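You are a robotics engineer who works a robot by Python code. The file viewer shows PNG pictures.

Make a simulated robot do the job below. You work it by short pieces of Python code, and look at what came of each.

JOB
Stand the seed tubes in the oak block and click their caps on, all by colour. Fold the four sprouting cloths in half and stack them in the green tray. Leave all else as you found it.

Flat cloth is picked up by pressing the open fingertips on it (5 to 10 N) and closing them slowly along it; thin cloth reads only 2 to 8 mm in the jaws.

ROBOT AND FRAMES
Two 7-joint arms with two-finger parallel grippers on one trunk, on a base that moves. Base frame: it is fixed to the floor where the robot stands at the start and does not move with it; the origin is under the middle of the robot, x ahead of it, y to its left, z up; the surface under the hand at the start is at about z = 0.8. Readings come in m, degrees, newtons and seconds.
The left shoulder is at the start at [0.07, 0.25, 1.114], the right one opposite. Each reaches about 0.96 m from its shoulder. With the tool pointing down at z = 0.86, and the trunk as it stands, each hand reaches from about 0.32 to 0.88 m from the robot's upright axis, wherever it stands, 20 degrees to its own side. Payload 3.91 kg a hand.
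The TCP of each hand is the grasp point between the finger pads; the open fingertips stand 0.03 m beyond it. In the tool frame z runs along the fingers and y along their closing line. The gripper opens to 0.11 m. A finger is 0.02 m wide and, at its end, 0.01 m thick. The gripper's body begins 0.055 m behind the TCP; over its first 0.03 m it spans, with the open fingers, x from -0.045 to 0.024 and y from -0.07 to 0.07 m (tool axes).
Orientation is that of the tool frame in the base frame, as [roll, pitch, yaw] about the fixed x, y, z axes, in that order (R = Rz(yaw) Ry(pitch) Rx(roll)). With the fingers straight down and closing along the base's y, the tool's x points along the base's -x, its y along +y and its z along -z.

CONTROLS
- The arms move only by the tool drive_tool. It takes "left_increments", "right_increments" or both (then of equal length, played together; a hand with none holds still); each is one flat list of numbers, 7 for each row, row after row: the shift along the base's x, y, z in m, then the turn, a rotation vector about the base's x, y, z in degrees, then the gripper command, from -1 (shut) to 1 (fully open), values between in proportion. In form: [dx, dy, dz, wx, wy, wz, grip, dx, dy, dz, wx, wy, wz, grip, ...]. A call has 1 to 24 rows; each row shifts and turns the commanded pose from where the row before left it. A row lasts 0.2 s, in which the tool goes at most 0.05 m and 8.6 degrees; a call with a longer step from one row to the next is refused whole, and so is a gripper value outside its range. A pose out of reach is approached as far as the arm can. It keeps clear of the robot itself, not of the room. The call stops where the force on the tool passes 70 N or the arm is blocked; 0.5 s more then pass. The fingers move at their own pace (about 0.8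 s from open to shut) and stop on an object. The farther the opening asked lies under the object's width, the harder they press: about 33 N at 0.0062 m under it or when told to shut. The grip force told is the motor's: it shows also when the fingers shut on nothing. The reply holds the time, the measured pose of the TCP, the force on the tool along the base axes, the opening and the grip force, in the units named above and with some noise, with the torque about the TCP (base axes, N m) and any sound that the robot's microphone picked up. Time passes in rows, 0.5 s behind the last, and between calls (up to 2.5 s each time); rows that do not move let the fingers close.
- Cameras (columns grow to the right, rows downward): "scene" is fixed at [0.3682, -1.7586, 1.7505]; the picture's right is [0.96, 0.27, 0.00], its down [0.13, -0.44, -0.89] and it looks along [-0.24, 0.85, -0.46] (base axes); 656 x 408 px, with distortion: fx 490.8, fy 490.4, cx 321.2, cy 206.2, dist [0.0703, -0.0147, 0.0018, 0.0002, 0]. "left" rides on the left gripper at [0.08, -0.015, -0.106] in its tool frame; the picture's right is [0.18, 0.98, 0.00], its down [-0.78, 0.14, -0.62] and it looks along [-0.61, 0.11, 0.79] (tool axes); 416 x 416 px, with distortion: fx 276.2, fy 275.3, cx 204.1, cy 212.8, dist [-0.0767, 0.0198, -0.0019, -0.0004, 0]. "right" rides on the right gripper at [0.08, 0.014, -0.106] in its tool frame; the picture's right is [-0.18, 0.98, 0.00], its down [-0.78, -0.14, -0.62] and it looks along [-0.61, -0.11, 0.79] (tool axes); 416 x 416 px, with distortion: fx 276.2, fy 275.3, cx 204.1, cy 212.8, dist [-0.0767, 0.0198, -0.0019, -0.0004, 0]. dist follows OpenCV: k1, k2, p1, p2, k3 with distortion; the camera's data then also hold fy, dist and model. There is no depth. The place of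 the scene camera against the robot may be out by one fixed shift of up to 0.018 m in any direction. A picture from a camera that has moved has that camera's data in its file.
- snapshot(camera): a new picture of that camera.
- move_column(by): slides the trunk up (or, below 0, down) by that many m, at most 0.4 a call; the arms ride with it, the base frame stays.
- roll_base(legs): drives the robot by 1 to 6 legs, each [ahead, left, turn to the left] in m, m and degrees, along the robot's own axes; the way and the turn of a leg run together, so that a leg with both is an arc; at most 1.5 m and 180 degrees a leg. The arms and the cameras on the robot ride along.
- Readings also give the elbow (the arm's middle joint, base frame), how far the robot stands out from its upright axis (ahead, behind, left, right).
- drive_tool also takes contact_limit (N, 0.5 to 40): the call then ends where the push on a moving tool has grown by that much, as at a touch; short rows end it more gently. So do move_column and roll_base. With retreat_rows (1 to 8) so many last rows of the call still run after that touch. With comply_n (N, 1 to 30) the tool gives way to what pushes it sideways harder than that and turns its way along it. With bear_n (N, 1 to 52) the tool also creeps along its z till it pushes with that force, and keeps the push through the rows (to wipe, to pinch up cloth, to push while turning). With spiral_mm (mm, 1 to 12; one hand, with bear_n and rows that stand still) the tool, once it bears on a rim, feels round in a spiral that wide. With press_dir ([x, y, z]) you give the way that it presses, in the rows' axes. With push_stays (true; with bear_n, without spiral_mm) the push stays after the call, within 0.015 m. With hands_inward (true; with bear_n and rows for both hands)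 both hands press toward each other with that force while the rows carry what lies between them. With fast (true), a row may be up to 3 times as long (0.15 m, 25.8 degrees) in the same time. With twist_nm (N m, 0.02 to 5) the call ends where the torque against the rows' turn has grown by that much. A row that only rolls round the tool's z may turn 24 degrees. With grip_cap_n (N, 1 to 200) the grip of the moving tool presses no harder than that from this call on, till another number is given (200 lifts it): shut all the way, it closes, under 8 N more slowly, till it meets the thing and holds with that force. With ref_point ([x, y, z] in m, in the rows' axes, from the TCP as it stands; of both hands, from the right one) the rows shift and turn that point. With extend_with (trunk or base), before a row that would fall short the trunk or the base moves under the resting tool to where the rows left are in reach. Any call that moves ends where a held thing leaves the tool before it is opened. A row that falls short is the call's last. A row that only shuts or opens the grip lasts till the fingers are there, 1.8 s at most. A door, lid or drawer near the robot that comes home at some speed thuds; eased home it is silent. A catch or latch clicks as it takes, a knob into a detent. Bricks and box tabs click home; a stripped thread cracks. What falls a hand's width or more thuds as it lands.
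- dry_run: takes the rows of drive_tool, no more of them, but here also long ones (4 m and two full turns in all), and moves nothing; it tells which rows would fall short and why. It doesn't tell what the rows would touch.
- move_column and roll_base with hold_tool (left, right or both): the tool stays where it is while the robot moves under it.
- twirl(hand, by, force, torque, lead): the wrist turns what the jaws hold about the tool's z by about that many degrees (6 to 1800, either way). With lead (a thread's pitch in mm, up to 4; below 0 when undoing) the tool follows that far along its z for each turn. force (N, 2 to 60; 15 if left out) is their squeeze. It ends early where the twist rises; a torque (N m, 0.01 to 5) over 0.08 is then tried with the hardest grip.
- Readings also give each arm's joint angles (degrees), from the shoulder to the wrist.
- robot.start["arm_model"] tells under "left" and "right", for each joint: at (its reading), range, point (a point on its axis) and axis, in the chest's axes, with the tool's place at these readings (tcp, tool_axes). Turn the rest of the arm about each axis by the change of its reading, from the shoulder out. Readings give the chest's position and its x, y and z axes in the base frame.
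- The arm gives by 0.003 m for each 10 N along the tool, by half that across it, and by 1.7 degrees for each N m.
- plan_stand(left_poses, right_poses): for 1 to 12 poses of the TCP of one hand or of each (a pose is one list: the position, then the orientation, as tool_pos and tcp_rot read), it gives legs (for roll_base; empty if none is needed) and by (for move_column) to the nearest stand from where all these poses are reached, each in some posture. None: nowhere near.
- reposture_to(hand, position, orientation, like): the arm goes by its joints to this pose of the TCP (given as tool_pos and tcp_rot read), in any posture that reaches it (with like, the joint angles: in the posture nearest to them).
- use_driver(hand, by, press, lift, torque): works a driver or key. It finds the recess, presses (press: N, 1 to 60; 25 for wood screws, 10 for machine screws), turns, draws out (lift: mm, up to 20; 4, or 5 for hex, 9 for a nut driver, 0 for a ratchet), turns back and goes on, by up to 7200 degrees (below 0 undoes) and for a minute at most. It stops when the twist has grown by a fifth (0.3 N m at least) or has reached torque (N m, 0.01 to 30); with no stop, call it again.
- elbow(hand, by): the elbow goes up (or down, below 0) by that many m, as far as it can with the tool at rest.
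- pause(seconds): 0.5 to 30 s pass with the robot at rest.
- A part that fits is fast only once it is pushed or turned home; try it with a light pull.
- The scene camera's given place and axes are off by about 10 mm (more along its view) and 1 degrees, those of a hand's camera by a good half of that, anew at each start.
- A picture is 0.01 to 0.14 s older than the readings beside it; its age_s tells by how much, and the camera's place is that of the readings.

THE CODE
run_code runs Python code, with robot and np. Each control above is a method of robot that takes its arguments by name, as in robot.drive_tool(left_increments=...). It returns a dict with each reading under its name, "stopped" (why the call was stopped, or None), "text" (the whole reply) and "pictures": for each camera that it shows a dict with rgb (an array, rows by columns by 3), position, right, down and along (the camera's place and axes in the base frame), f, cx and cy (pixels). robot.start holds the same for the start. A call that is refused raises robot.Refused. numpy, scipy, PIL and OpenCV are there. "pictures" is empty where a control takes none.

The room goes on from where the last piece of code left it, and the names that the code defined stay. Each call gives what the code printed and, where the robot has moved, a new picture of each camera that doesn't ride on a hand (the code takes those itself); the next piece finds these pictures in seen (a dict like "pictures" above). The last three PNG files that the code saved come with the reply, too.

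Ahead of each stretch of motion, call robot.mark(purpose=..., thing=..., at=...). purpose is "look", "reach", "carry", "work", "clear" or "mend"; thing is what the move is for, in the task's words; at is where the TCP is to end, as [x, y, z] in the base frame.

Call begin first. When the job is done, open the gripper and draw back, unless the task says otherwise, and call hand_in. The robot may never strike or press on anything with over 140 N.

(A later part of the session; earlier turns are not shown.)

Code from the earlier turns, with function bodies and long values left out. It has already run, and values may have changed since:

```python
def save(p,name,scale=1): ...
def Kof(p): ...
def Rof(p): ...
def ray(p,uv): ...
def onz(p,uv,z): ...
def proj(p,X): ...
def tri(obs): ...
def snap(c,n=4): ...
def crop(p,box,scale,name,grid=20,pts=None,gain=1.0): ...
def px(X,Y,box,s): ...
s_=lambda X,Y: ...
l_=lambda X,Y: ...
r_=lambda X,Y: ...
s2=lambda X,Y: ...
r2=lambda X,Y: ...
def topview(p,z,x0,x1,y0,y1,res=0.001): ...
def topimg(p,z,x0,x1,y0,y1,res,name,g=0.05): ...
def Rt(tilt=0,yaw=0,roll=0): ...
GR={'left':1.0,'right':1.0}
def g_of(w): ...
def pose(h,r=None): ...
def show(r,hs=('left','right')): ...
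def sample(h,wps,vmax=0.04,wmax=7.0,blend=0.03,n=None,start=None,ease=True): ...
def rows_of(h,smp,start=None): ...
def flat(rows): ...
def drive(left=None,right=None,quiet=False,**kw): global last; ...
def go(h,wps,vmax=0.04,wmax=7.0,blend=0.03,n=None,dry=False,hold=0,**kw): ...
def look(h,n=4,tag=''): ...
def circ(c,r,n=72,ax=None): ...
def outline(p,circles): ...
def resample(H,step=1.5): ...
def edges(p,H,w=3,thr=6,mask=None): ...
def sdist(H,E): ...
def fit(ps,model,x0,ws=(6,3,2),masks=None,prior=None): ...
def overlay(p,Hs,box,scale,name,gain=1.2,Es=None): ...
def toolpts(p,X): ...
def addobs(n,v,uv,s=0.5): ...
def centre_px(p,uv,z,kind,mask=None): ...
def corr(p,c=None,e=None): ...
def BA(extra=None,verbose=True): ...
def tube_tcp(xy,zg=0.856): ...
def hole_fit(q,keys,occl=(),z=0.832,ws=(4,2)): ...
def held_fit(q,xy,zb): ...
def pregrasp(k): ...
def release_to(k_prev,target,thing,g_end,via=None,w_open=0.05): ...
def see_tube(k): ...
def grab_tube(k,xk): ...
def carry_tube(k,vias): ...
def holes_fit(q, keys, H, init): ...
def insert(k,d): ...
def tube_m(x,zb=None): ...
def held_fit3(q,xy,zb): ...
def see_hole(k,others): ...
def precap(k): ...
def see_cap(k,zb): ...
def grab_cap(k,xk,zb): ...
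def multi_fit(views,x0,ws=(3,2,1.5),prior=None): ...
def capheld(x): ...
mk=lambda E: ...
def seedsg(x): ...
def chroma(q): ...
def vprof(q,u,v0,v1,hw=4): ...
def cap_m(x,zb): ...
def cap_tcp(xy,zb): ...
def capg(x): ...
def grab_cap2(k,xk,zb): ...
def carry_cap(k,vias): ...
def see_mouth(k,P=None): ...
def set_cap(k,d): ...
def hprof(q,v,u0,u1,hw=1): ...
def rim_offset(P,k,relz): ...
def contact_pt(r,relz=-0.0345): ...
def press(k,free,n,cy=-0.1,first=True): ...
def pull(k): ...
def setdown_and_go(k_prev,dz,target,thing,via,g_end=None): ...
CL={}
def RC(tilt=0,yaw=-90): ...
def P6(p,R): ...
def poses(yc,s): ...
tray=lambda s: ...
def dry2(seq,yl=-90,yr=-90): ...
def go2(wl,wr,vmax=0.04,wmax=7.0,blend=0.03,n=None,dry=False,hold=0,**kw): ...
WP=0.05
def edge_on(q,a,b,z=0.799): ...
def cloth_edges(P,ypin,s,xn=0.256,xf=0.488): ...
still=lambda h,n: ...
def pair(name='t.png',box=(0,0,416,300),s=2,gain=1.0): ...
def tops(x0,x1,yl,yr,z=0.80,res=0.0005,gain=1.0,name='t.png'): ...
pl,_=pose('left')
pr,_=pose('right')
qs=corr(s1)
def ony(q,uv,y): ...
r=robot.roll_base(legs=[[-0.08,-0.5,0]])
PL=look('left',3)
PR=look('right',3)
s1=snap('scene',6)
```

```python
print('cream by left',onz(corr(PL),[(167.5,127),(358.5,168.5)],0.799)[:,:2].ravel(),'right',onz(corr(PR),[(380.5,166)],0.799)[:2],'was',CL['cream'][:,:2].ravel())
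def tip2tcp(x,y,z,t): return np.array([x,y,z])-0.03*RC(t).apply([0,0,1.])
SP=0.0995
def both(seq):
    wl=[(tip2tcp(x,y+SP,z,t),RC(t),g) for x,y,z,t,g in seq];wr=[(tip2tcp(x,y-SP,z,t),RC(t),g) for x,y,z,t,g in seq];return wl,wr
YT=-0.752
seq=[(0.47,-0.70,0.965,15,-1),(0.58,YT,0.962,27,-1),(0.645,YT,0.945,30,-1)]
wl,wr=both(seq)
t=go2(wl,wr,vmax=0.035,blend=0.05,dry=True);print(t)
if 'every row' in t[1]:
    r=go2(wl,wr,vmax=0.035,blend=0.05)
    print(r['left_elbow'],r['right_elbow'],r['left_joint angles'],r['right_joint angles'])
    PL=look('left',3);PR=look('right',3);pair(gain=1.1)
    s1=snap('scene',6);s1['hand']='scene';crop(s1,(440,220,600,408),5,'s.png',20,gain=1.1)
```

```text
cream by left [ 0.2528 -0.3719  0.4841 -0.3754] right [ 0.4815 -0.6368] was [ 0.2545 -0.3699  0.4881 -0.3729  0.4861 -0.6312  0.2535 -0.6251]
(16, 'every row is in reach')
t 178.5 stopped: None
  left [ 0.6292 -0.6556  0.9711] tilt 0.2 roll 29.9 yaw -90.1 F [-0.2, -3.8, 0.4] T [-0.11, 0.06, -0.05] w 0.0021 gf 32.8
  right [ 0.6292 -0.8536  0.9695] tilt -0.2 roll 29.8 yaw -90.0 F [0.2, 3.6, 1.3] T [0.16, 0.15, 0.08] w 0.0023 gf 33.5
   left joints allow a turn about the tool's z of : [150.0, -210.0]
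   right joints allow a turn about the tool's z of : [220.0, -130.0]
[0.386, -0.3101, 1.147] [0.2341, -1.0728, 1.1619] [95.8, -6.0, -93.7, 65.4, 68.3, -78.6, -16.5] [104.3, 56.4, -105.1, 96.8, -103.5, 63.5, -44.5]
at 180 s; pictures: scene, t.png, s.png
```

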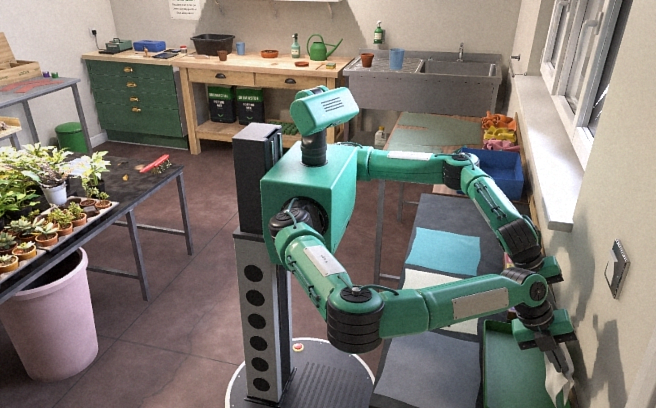

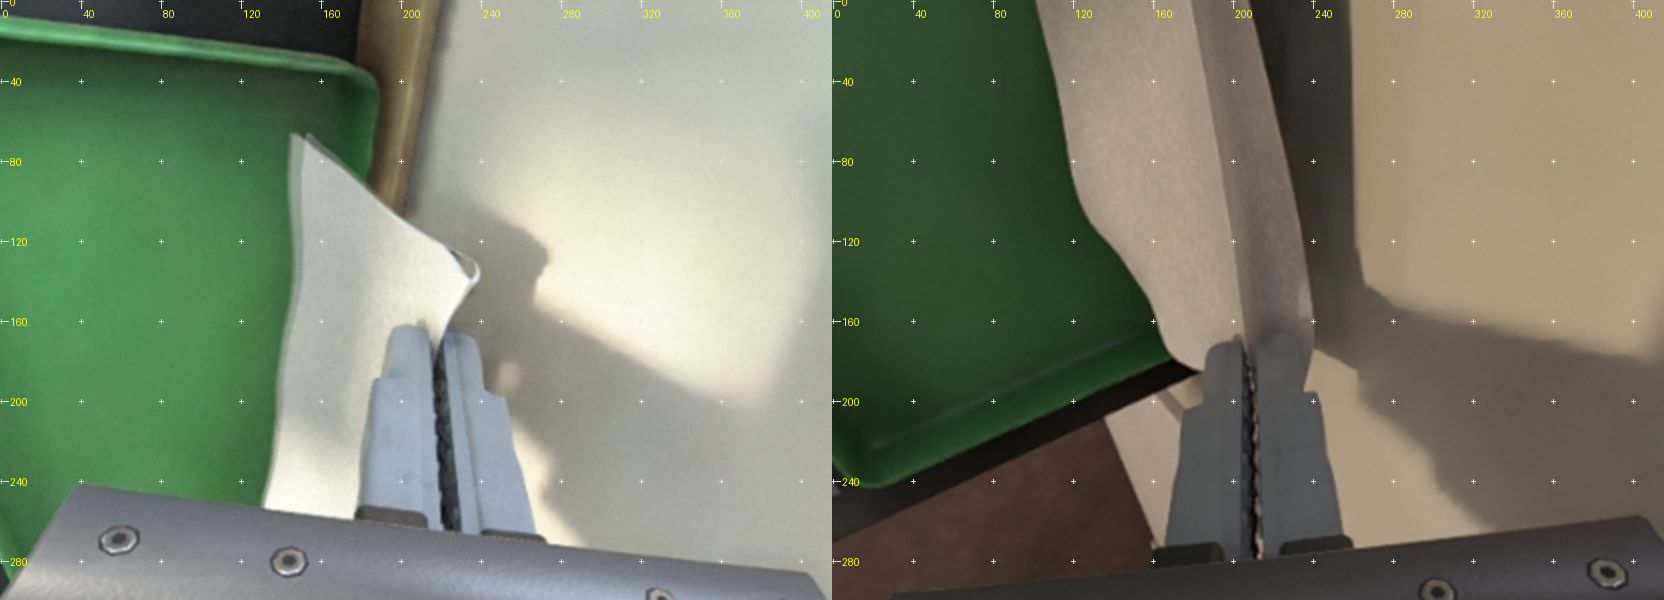

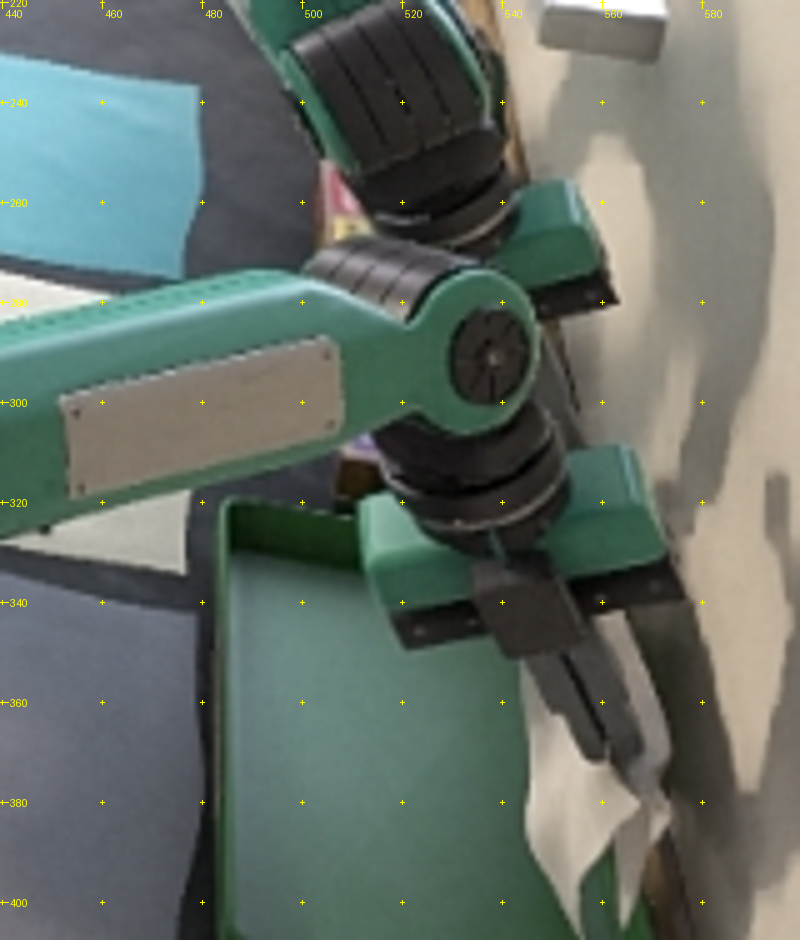

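```python
ql,qr=corr(PL),corr(PR);s1['hand']='scene';qs=corr(s1)
for z in (0.82,0.826,0.832):
    print(z,'left rim',onz(ql,[(20,14),(120,24),(187,70)],z)[:,:2].ravel(),'right rim',onz(qr,[(35,240),(160,183),(12,238)],z)[:,:2].ravel())
print('floor edge right',onz(qr,[(25,221),(150,166)],0.801)[:,:2].ravel())
print('scene near rim',[onz(qs,[(484,340),(484.5,400)],z)[:,:2].ravel() for z in (0.82,0.832)])
print('scene left rim',[onz(qs,[(487,319.5),(510,322.5)],z)[:,:2].ravel() for z in (0.82,0.826,0.832)], 'floor',onz(qs,[(487,329),(510,333)],0.801)[:,:2].ravel())
print('cloth left corner',ony(ql,(145,66),-0.6556+0.032),ony(ql,(152,66),-0.6556+0.032))
print('cloth right corners',ony(qs,(555.5,407.5),-0.8536-0.028),ony(qs,(563.5,405),-0.8536-0.028))
tops(0.46,0.72,(-0.80,-0.55),(-0.98,-0.73),z=0.828,res=0.0004,gain=1.3)
```

```text
0.82 left rim [ 0.5647 -0.6001  0.6273 -0.5988  0.6867 -0.6269] right rim [ 0.5174 -0.9129  0.6456 -0.9107  0.503  -0.9016]
0.826 left rim [ 0.5646 -0.5995  0.6256 -0.5982  0.6834 -0.6256] right rim [ 0.5191 -0.9094  0.6442 -0.9072  0.5051 -0.8984]
0.832 left rim [ 0.5645 -0.5988  0.6239 -0.5976  0.6801 -0.6242] right rim [ 0.5209 -0.9059  0.6427 -0.9037  0.5072 -0.8951]
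floor edge right [ 0.5148 -0.9009  0.6453 -0.8981]
scene near rim [array([ 0.5024, -0.674 ,  0.5022, -0.876 ]), array([ 0.5007, -0.688 ,  0.5005, -0.8874])]
scene left rim [array([ 0.5108, -0.587 ,  0.571 , -0.5812]), array([ 0.5099, -0.5946,  0.5697, -0.5889]), array([ 0.509 , -0.6022,  0.5685, -0.5965])] floor [ 0.5133 -0.6042  0.573  -0.6023]
cloth left corner [ 0.6438 -0.6236  0.8314] [ 0.6501 -0.6236  0.8298]
cloth right corners [ 0.6431 -0.8816  0.8529] [ 0.6564 -0.8816  0.8653]
at 180 s; pictures: t.png
```

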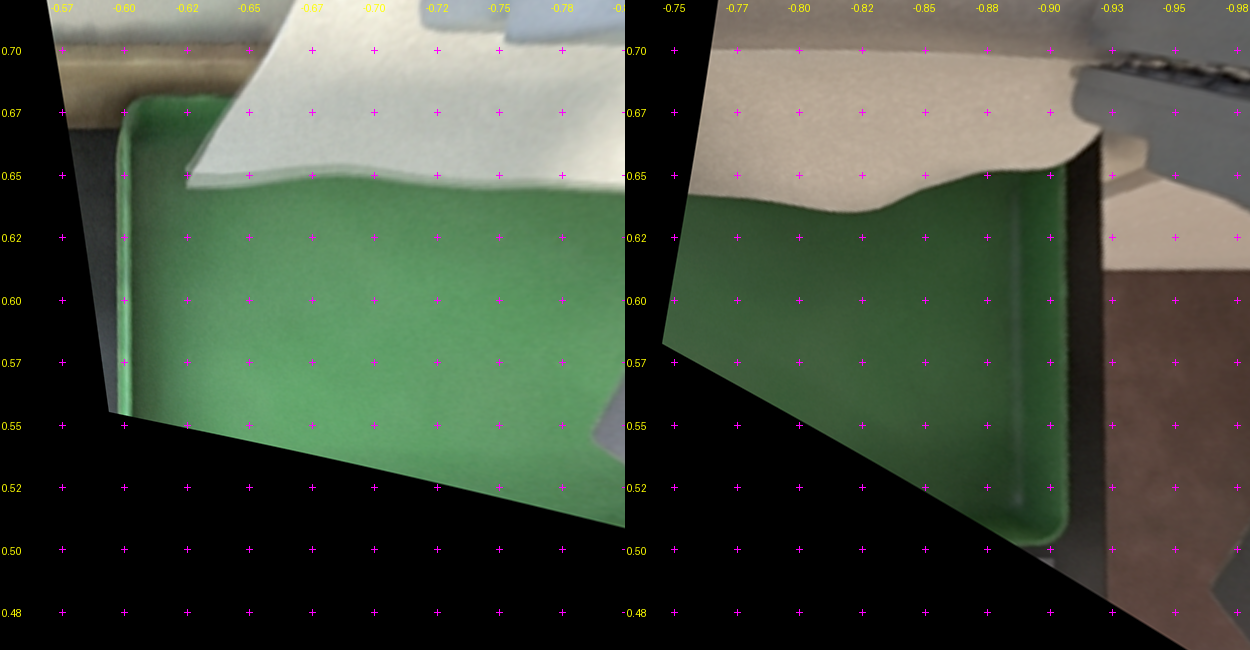

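```python
YT=-0.7525;SP=0.0978
def lay_seq(h=0.0): return [(0.657,YT,0.916+h,30,-1),(0.632,YT,0.891+h,30,-1),(0.595,YT,0.858+h,30,-1),(0.565,YT,0.831+h,30,-1),(0.551,YT,0.817+h,30,-1)]
wl,wr=both(lay_seq())
robot.mark(purpose='carry',thing='white sprouting cloth',at=list(wr[-1][0]))
r=go2(wl,wr,vmax=0.014,blend=0.01)
PL=look('left',3);PR=look('right',3);pair(gain=1.1)
s1=snap('scene',6);s1['hand']='scene';crop(s1,(440,290,600,408),6,'s.png',20,gain=1.1)
```

```text
t 183.9 stopped: None
  left [ 0.5367 -0.6508  0.8428] tilt -0.0 roll 30.2 yaw -89.6 F [0.0, -2.1, 0.2] T [-0.03, 0.05, -0.02] w 0.0021 gf 33.0
  right [ 0.5366 -0.8475  0.8447] tilt -0.1 roll 30.1 yaw -90.1 F [0.4, 1.4, 1.0] T [0.12, 0.14, 0.07] w 0.0023 gf 33.1
   left joints allow a turn about the tool's z of : [180.0, -210.0]
   right joints allow a turn about the tool's z of : [210.0, -150.0]
at 184 s; pictures: scene, t.png, s.png
```

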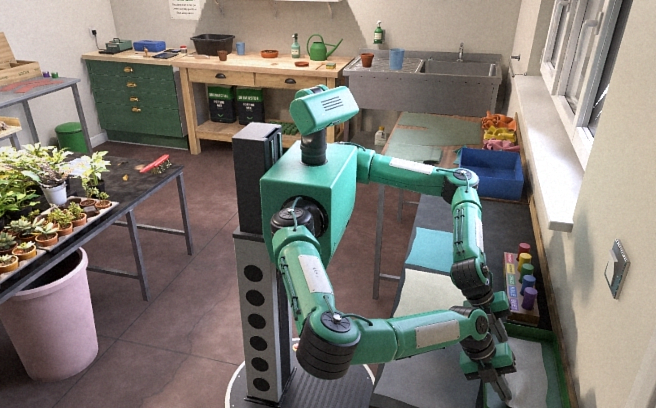

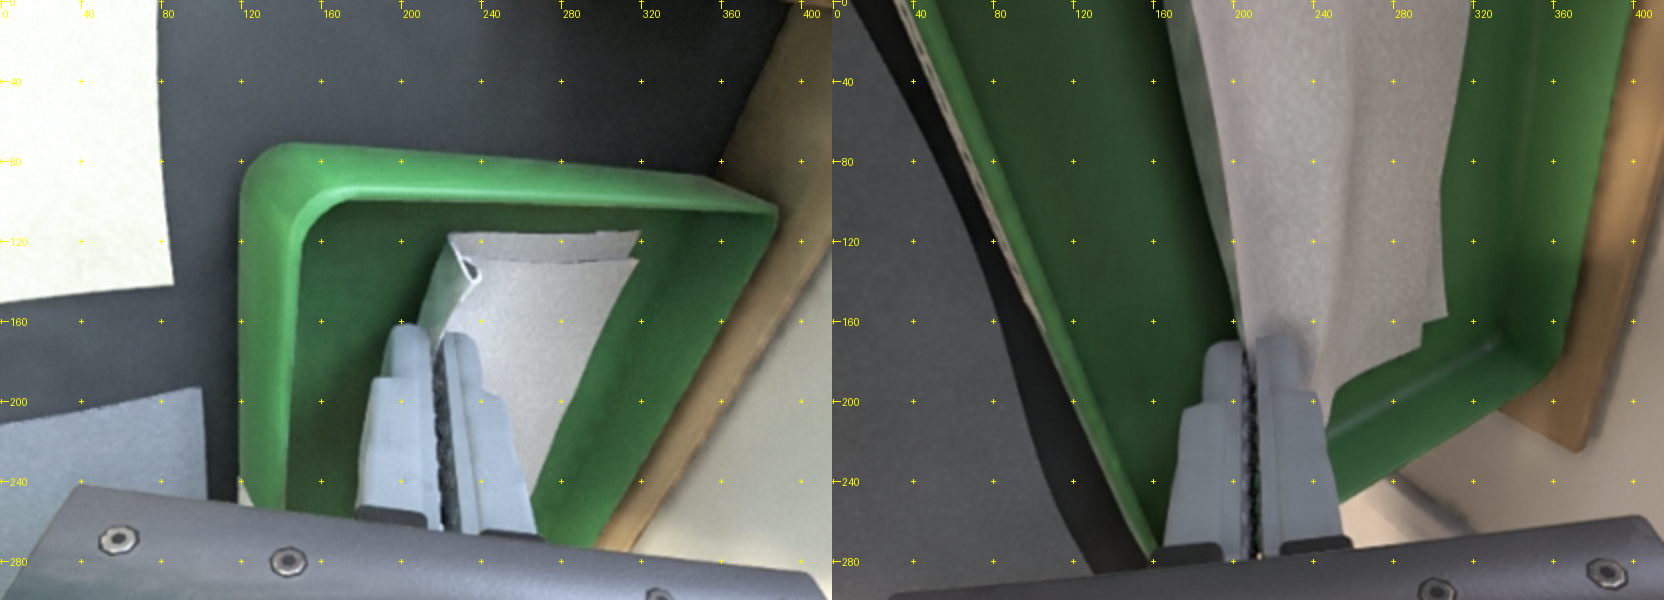

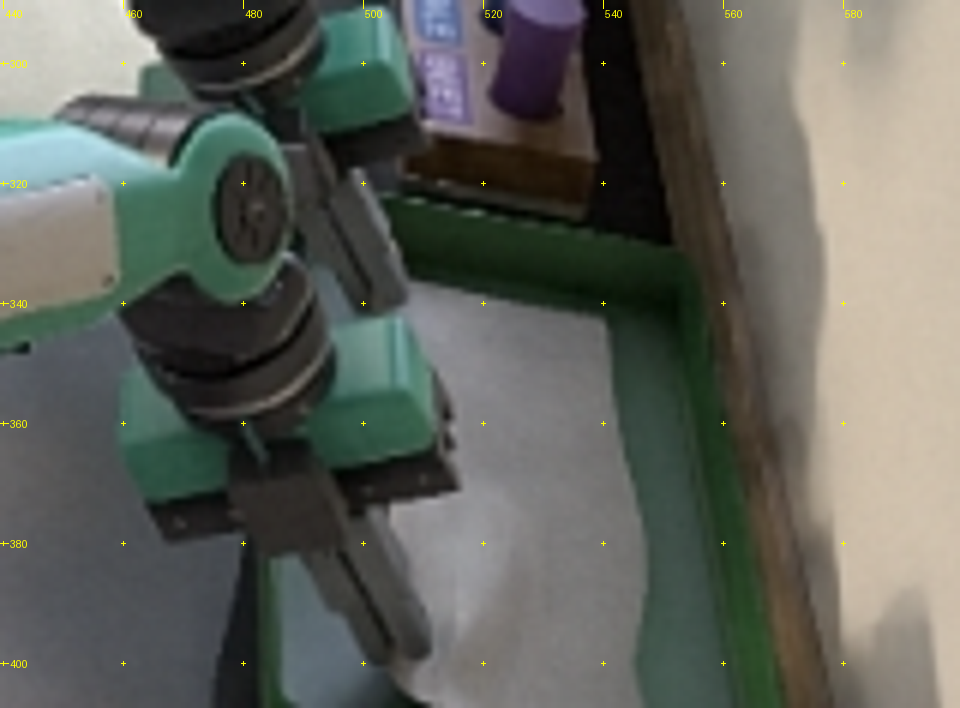

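```python
def release_cloth(name,h=0.0):
    robot.mark(purpose='clear',thing=name+' sprouting cloth',at=list(tip2tcp(0.53,YT-SP,0.88,30)))
    g=g_of(0.02)
    drive(left=[[0]*6+[g]],right=[[0]*6+[g]],quiet=True)
    return [(0.535,YT,0.862+h,30,g)]
def approach(seq0,name,yl,yr,x=0.368,z=0.93):
    wl,wr=both(seq0)
    wl+=[((x,yl,z),RC(),g_of(WP))];wr+=[((x,yr,z),RC(),g_of(WP))]
    t=go2(wl,wr,blend=0.025,dry=True);print(t)
    if 'every row' not in t[1]: return None
    robot.mark(purpose='reach',thing=name+' sprouting cloth',at=[x,yr,0.83])
    return go2(wl,wr,blend=0.025)
s0=release_cloth('white')
r=approach(s0+[(0.49,YT+0.04,0.915,20,g_of(0.03))],'teal',-0.12,-0.318)
print(r['left_elbow'],r['right_elbow'],r['left_joint angles'],r['right_joint angles'])
PL=look('left',3);PR=look('right',3);pair(gain=1.0)
s1=snap('scene',8);s1['hand']='scene';crop(s1,(460,300,580,408),8,'s.png',20,gain=1.1)
```

```text
(18, 'every row is in reach')
t 189.7 stopped: None
  left [ 0.3691 -0.1206  0.9299] tilt 0.2 roll -0.0 yaw -90.2 F [-0.2, -0.1, 0.3] T [0.01, -0.03, 0.0] w 0.0512 gf 0.1
  right [ 0.3678 -0.3169  0.9303] tilt 0.3 roll 0.3 yaw -90.0 F [0.7, -0.1, 0.8] T [0.03, 0.08, 0.0] w 0.0484 gf 0.1
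   left joints allow a turn about the tool's z of : [120.0, -210.0]
   right joints allow a turn about the tool's z of : [170.0, -170.0]
[0.096, 0.132, 1.1151] [0.3891, -0.685, 1.165] [92.1, 76.9, -90.4, 124.2, 91.3, -91.0, -43.6] [98.2, -6.3, -96.0, 91.0, -82.4, 83.3, 7.2]
at 190 s; pictures: scene, t.png, s.png
```

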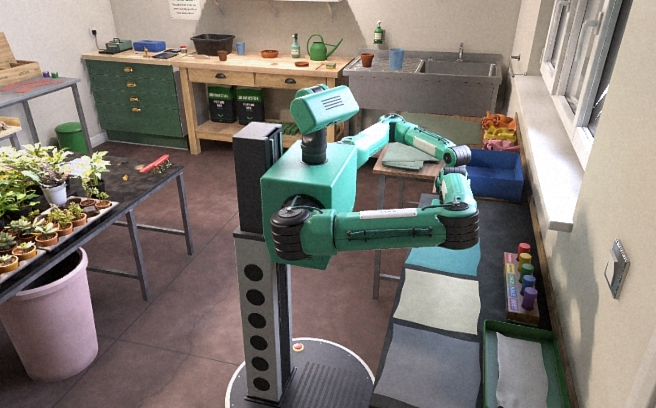

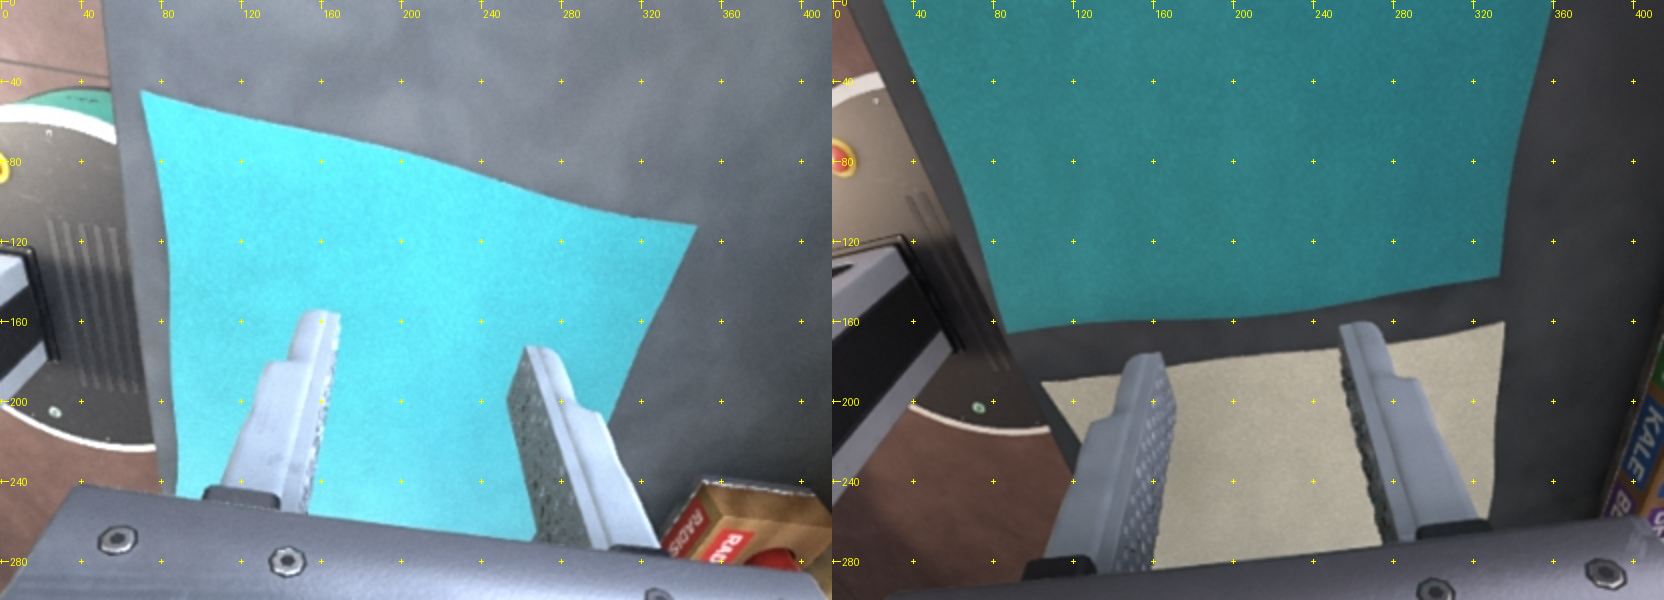

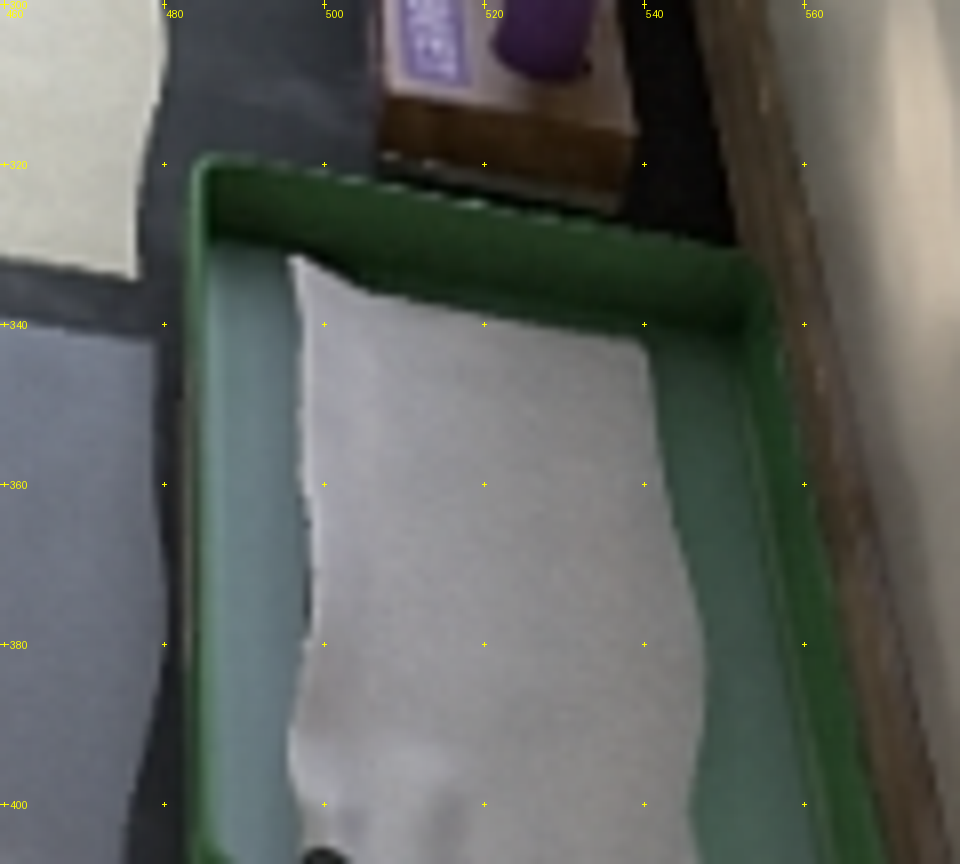

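```python
s1['hand']='scene';topimg(corr(s1),0.805,0.47,0.72,-0.93,-0.57,0.0004,'s.png',g=0.025)
print(cloth_edges(PL,-0.12,1));print(cloth_edges(PR,-0.318,-1,xn=0.252,xf=0.482))
tops(0.22,0.51,(-0.25,-0.05),(-0.40,-0.2),res=0.0005)
```

```text
y -0.140 near 0.2606 far 0.4859 mid 0.3733 width 0.2252
  y -0.120 near 0.2594 far 0.4861 mid 0.3727 width 0.2267
  y -0.108 near 0.2579 far 0.4859 mid 0.3719 width 0.2280
  end -0.08961481481481481
(np.float64(0.372622692861689), np.float64(-0.08961481481481481))
  y -0.298 near 0.2526 far 0.4784 mid 0.3655 width 0.2258
  y -0.318 near 0.2493 far 0.4771 mid 0.3632 width 0.2278
  y -0.330 near 0.2473 far 0.4771 mid 0.3622 width 0.2298
  end -0.353089552238806
(np.float64(0.3636234968009915), np.float64(-0.353089552238806))
at 190 s; pictures: s.png, t.png
```

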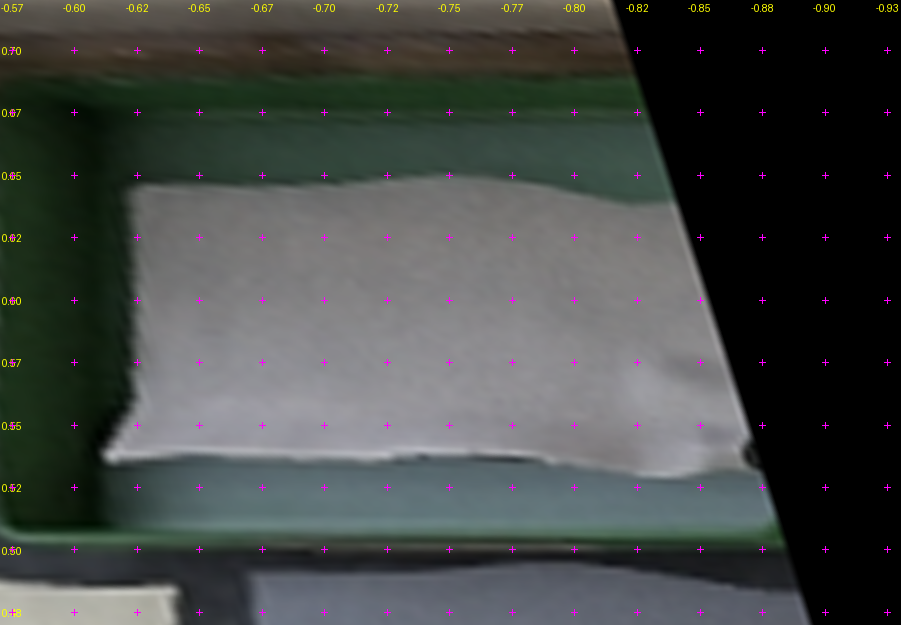

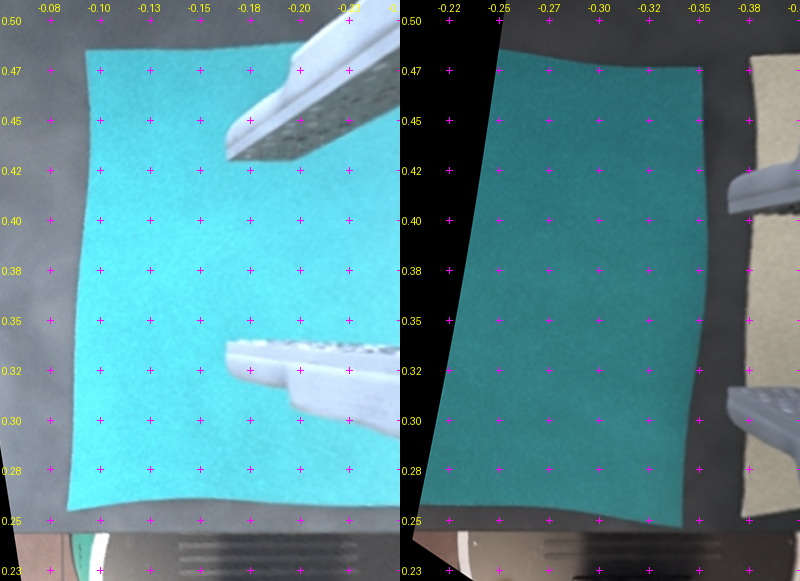

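```python
def pinch(name,tl,tr):
    global PL,PR,YAW
    tl=np.r_[tl,0.833];tr=np.r_[tr,0.833];d_=tl-tr;YAW=-90-np.degrees(np.arctan2(d_[0],d_[1]));Rr=RC(-0.2,YAW)
    robot.mark(purpose='reach',thing=name+' sprouting cloth',at=list(tr-[0,0,0.003]))
    r=go2([(tl+[0,0,0.03],Rr),(tl,Rr)],[(tr+[0,0,0.03],Rr),(tr,Rr)],vmax=0.025)
    if r['stopped']: return r
    robot.mark(purpose='work',thing=name+' sprouting cloth',at=list(tr-[0,0,0.003]))
    ws=[0.05]*5+[0.044,0.038,0.032,0.026,0.02,0.014,0.007,0,0]
    rows=[[0]*6+[g_of(w)] for w in ws]
    r=drive(left=rows,right=rows,bear_n=7)
    PL=look('left',2);PR=look('right',2)
    return r
r=pinch('teal',(0.3726,-0.1215),(0.3636,-0.321))
pair('p.png')
tops(0.22,0.51,(-0.22,-0.05),(-0.40,-0.22),res=0.0005)
```

```text
t 191.3 stopped: None
  left [ 0.372  -0.121   0.8327] tilt -0.1 roll -0.2 yaw -92.5 F [-0.3, -0.2, 0.5] T [0.04, -0.04, -0.01] w 0.0512 gf 0.0
  right [ 0.3628 -0.3207  0.8326] tilt 0.2 roll -0.3 yaw -92.5 F [0.4, -0.1, 0.1] T [0.02, 0.06, 0.01] w 0.0484 gf 0.2
   left joints allow a turn about the tool's z of : [120.0, -210.0]
   right joints allow a turn about the tool's z of : [160.0, -180.0]
t 199.2 stopped: None
  left [ 0.3723 -0.1211  0.8306] tilt -0.1 roll 0.0 yaw -92.5 F [2.3, -0.2, 7.1] T [0.05, -0.02, 0.0] w 0.0021 gf 33.0
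  right [ 0.3633 -0.3208  0.8297] tilt 0.2 roll -0.2 yaw -92.6 F [1.9, -0.1, 7.0] T [0.01, 0.02, 0.04] w 0.0052 gf 4.8
   left_mean force : [1.19, -0.2, 6.76]
   right_mean force : [1.38, 0.08, 6.72]
   left joints allow a turn about the tool's z of : [120.0, -210.0]
   right joints allow a turn about the tool's z of : [160.0, -180.0]
at 199 s; pictures: scene, p.png, t.png
```

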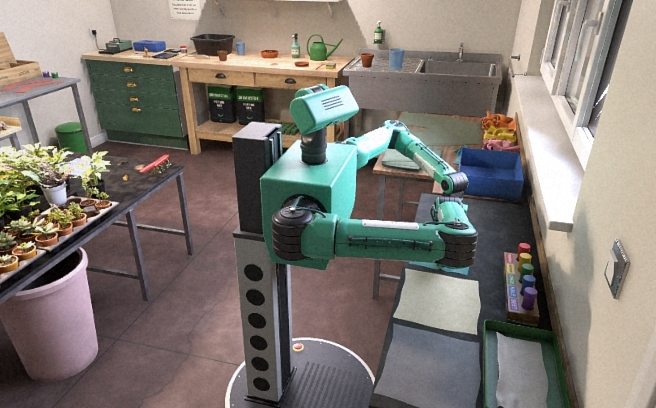

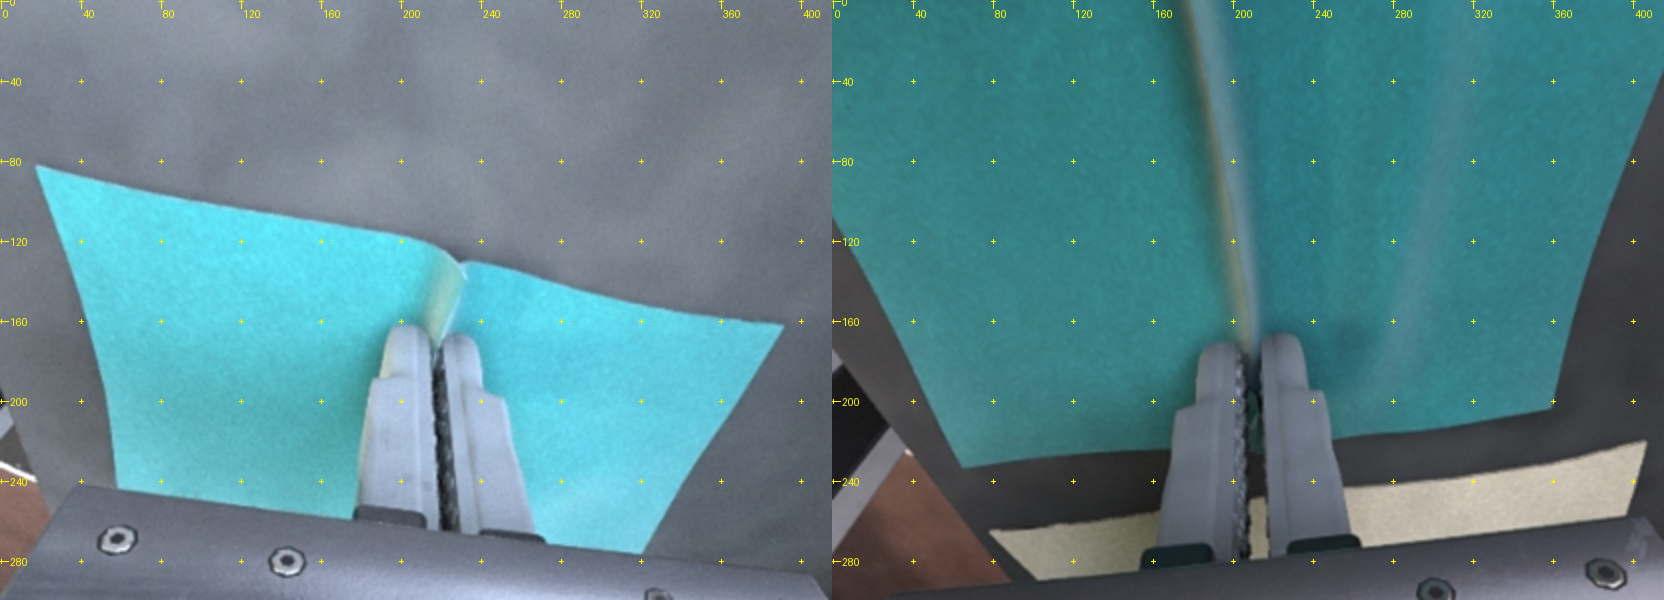

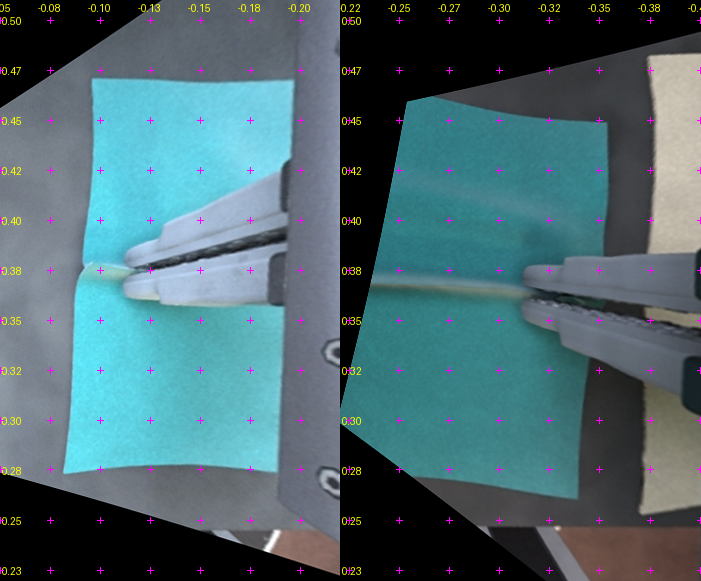

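```python
r=drive(left=still('left',2),right=still('right',2))
PL=look('left',3);PR=look('right',3)
crop(PR,(140,100,380,260),5,'r.png',20,gain=1.3)
```

```text
t 199.7 stopped: None
  left [ 0.3723 -0.1211  0.8306] tilt -0.1 roll 0.0 yaw -92.5 F [2.1, -0.2, 7.2] T [0.05, -0.05, 0.0] w 0.0021 gf 32.7
  right [ 0.3633 -0.3208  0.8297] tilt 0.2 roll -0.2 yaw -92.6 F [1.7, -0.1, 6.8] T [0.02, 0.0, 0.04] w 0.0052 gf 4.9
   left_mean force : [2.17, -0.17, 7.06]
   right_mean force : [1.82, -0.01, 6.92]
   left joints allow a turn about the tool's z of : [120.0, -210.0]
   right joints allow a turn about the tool's z of : [160.0, -180.0]
at 200 s; pictures: scene, r.png
```

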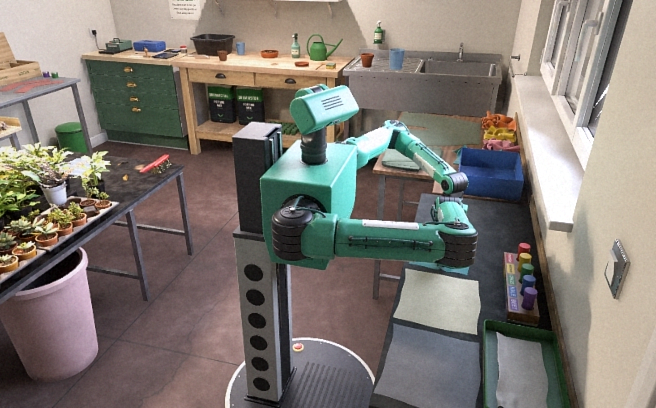

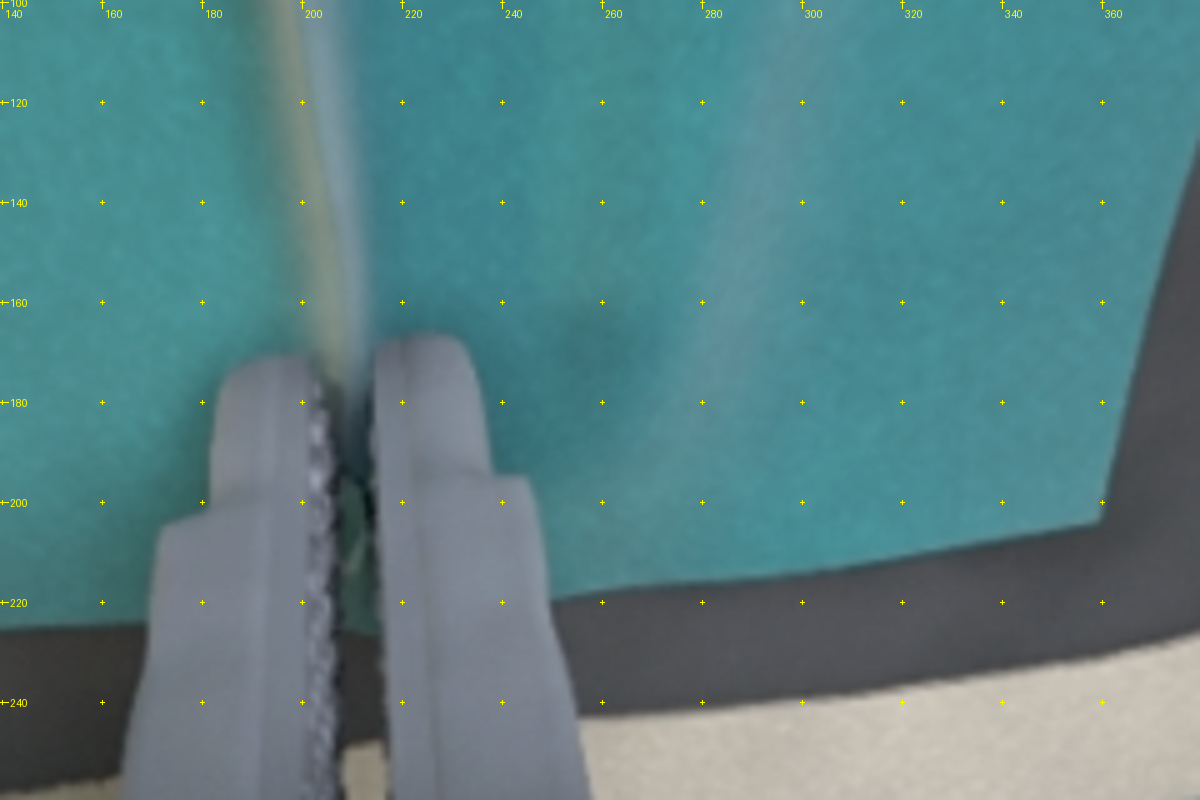

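```python
print(GR)
r=drive(right=[[0]*6+[-1]],grip_cap_n=30)
print(r['right_width'],r['right_finger_force'])
```

```text
{'left': -1.0, 'right': -1.0}
t 200.0 stopped: None
  right [ 0.3633 -0.3208  0.8297] tilt 0.2 roll -0.2 yaw -92.6 F [1.8, -0.1, 7.0] T [0.02, 0.01, 0.04] w 0.0052 gf 4.0
   left_mean force : [2.14, -0.21, 7.06]
   right_mean force : [1.82, -0.03, 6.94]
   right joints allow a turn about the tool's z of : [160.0, -180.0]
0.0052 4.0
at 200 s; pictures: scene
```

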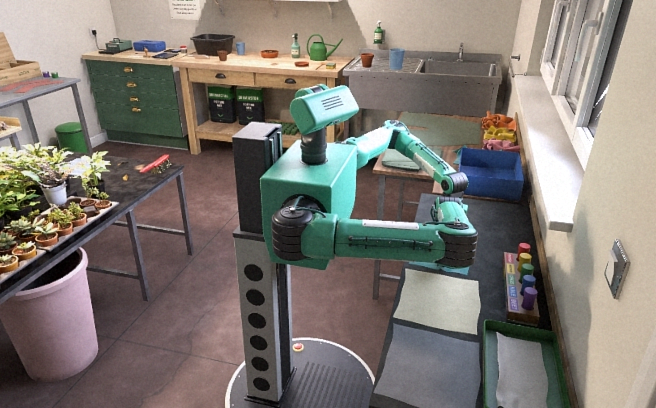

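```python
robot.mark(purpose='mend',thing='teal sprouting cloth',at=[0.3633,-0.3208,0.8297])
r=drive(right=[[0]*6+[g_of(0.013)],[0]*6+[-1],[0]*6+[-1]],grip_cap_n=200)
PR=look('right',3);crop(PR,(140,100,380,260),5,'r.png',20,gain=1.3)
```

```text
t 206.9 stopped: None
  right [ 0.3635 -0.3203  0.8301] tilt 0.3 roll -0.5 yaw -92.4 F [0.5, -0.3, 1.7] T [0.03, 0.07, 0.03] w 0.0023 gf 33.2
   left_mean force : [1.96, -0.27, 7.25]
   right_mean force : [0.18, 0.61, 0.97]
   right joints allow a turn about the tool's z of : [160.0, -180.0]
at 207 s; pictures: scene, r.png
```

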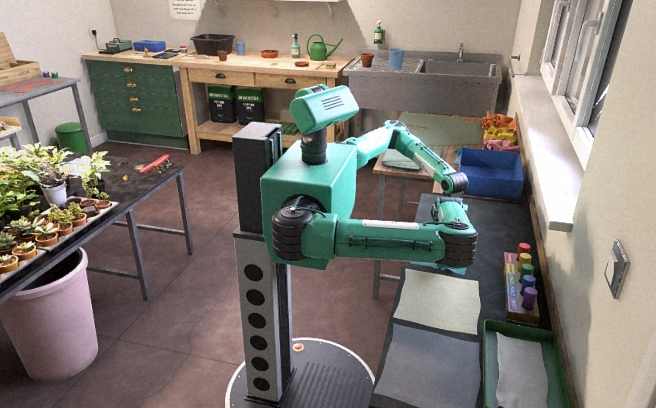

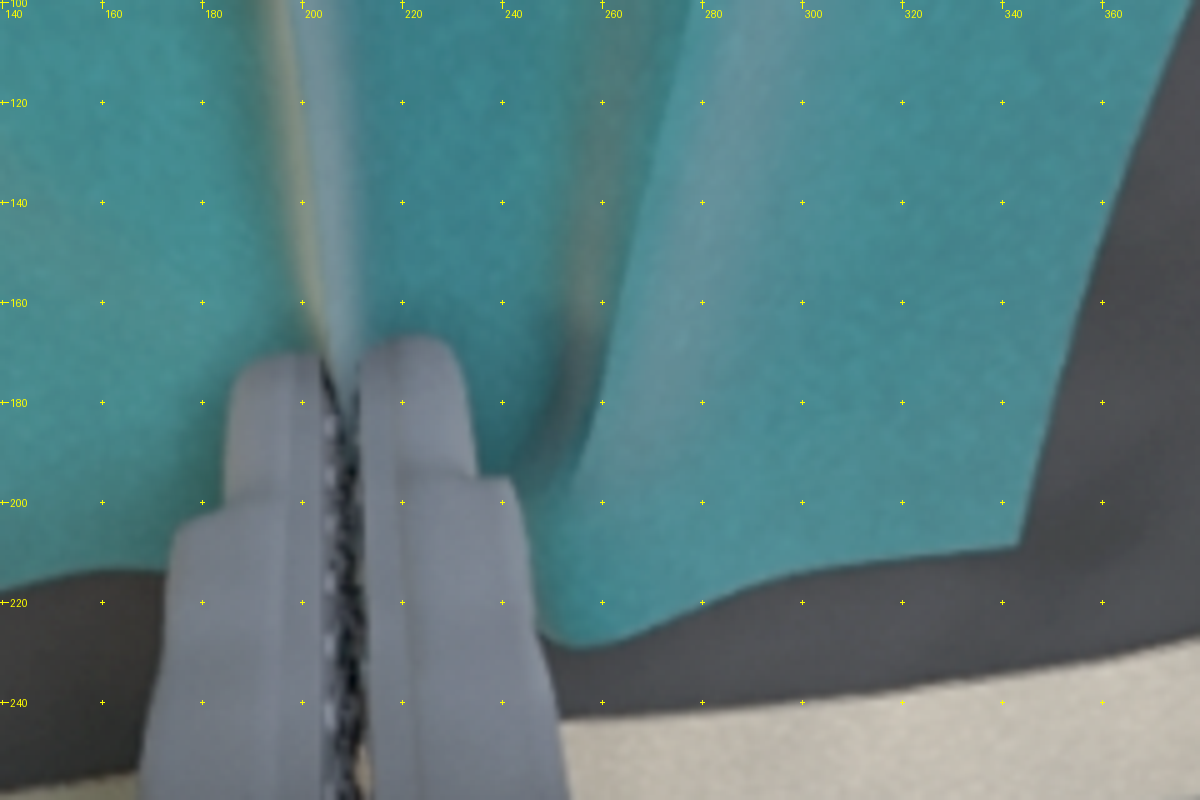

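```python
def lift(name):
    global PL,PR,SP,s1
    pl,_=pose('left');pr,_=pose('right');d_=pl-pr;d_[2]=0;L=np.linalg.norm(d_);u=d_/L;SP=L/2-0.0022;Rr=RC(0,YAW)
    a=pl-0.0012*u;b=pr+0.0012*u;a[2]=b[2]=0.985
    robot.mark(purpose='work',thing=name+' sprouting cloth',at=list(b))
    r=go2([(a,Rr)],[(b,Rr)],vmax=0.02)
    PL=look('left',2);PR=look('right',2);pair(gain=1.0)
    s1=snap('scene',4);s1['hand']='scene';c=proj(corr(s1),[b[0],b[1],0.92]).astype(int);crop(s1,(c[0]-40,max(c[1]-45,0),c[0]+40,min(c[1]+45,408)),8,'s.png',20)
    return r
r=lift('teal')
```

```text
t 209.4 stopped: None
  left [ 0.3716 -0.1225  0.9833] tilt 0.1 roll -0.2 yaw -92.6 F [-0.1, -0.2, 0.0] T [-0.02, 0.02, 0.0] w 0.0021 gf 33.4
  right [ 0.3632 -0.3202  0.9813] tilt -0.0 roll 0.2 yaw -92.9 F [0.2, 0.2, -0.1] T [0.02, 0.04, 0.02] w 0.0023 gf 33.5
   left joints allow a turn about the tool's z of : [120.0, -210.0]
   right joints allow a turn about the tool's z of : [180.0, -180.0]
at 210 s; pictures: scene, t.png, s.png
```

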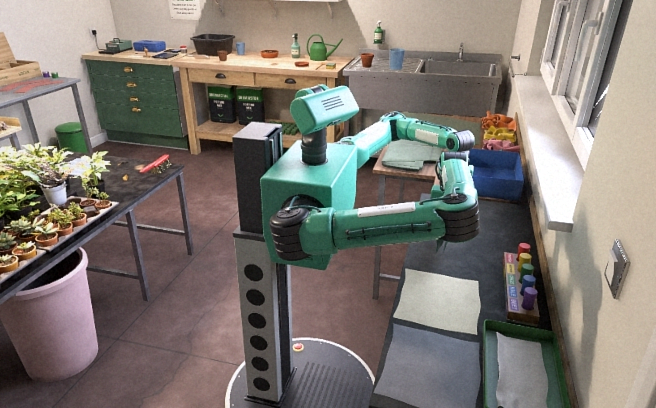

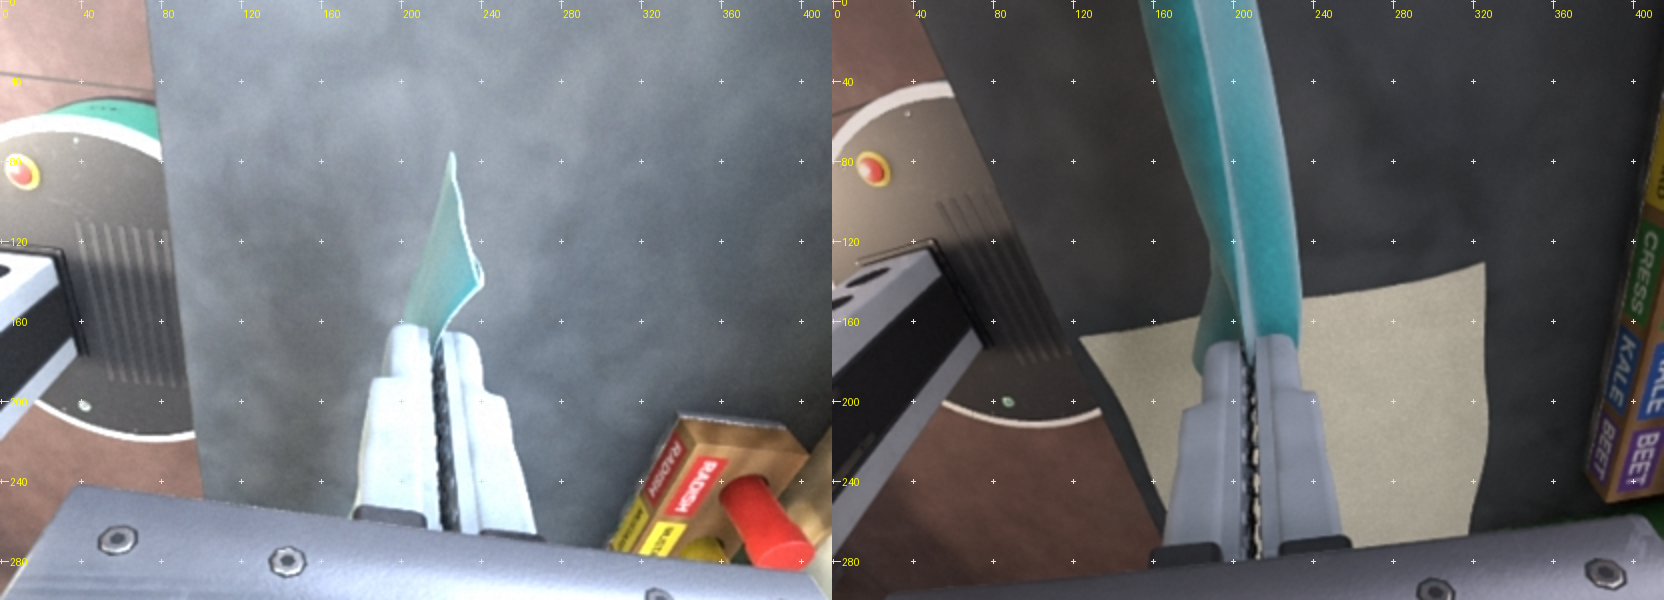

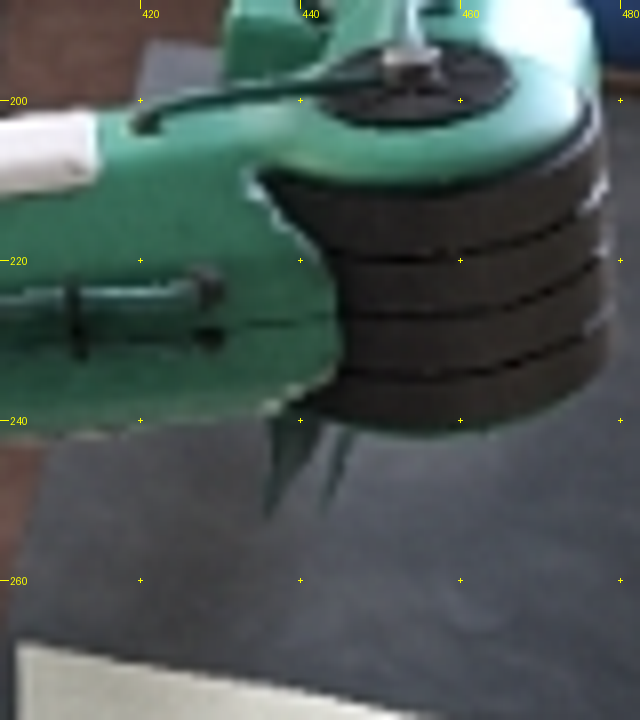

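```python
def carry(name,pre,h):
    global PL,PR,s1
    seq=pre+[(0.58,YT,0.962+h,27,-1),(0.645,YT,0.945+h,30,-1)]
    wl,wr=both(seq)
    t=go2(wl,wr,vmax=0.035,blend=0.05,dry=True);print(t)
    if 'every row' not in t[1]: return None
    robot.mark(purpose='carry',thing=name+' sprouting cloth',at=list(tip2tcp(0.551,YT-SP,0.817+h,30)))
    r=go2(wl,wr,vmax=0.035,blend=0.05)
    PL=look('left',3);PR=look('right',3);pair(gain=1.2)
    s1=snap('scene',6);s1['hand']='scene';crop(s1,(460,290,600,408),6,'s.png',20,gain=1.1)
    return r
print(SP)
r=carry('teal',[(0.46,-0.69,0.967,16,-1)],0.005)
```

```text
0.09749714138329142
(21, 'every row is in reach')
t 215.8 stopped: None
  left [ 0.6298 -0.655   0.9748] tilt -0.3 roll 30.1 yaw -90.3 F [-0.3, -0.2, -0.1] T [-0.01, 0.02, -0.01] w 0.0021 gf 32.6
  right [ 0.6297 -0.8498  0.9758] tilt -0.3 roll 29.9 yaw -89.8 F [0.3, 0.1, 1.1] T [0.04, 0.14, 0.02] w 0.0023 gf 32.9
   left joints allow a turn about the tool's z of : [150.0, -210.0]
   right joints allow a turn about the tool's z of : [220.0, -120.0]
at 216 s; pictures: scene, t.png, s.png
```

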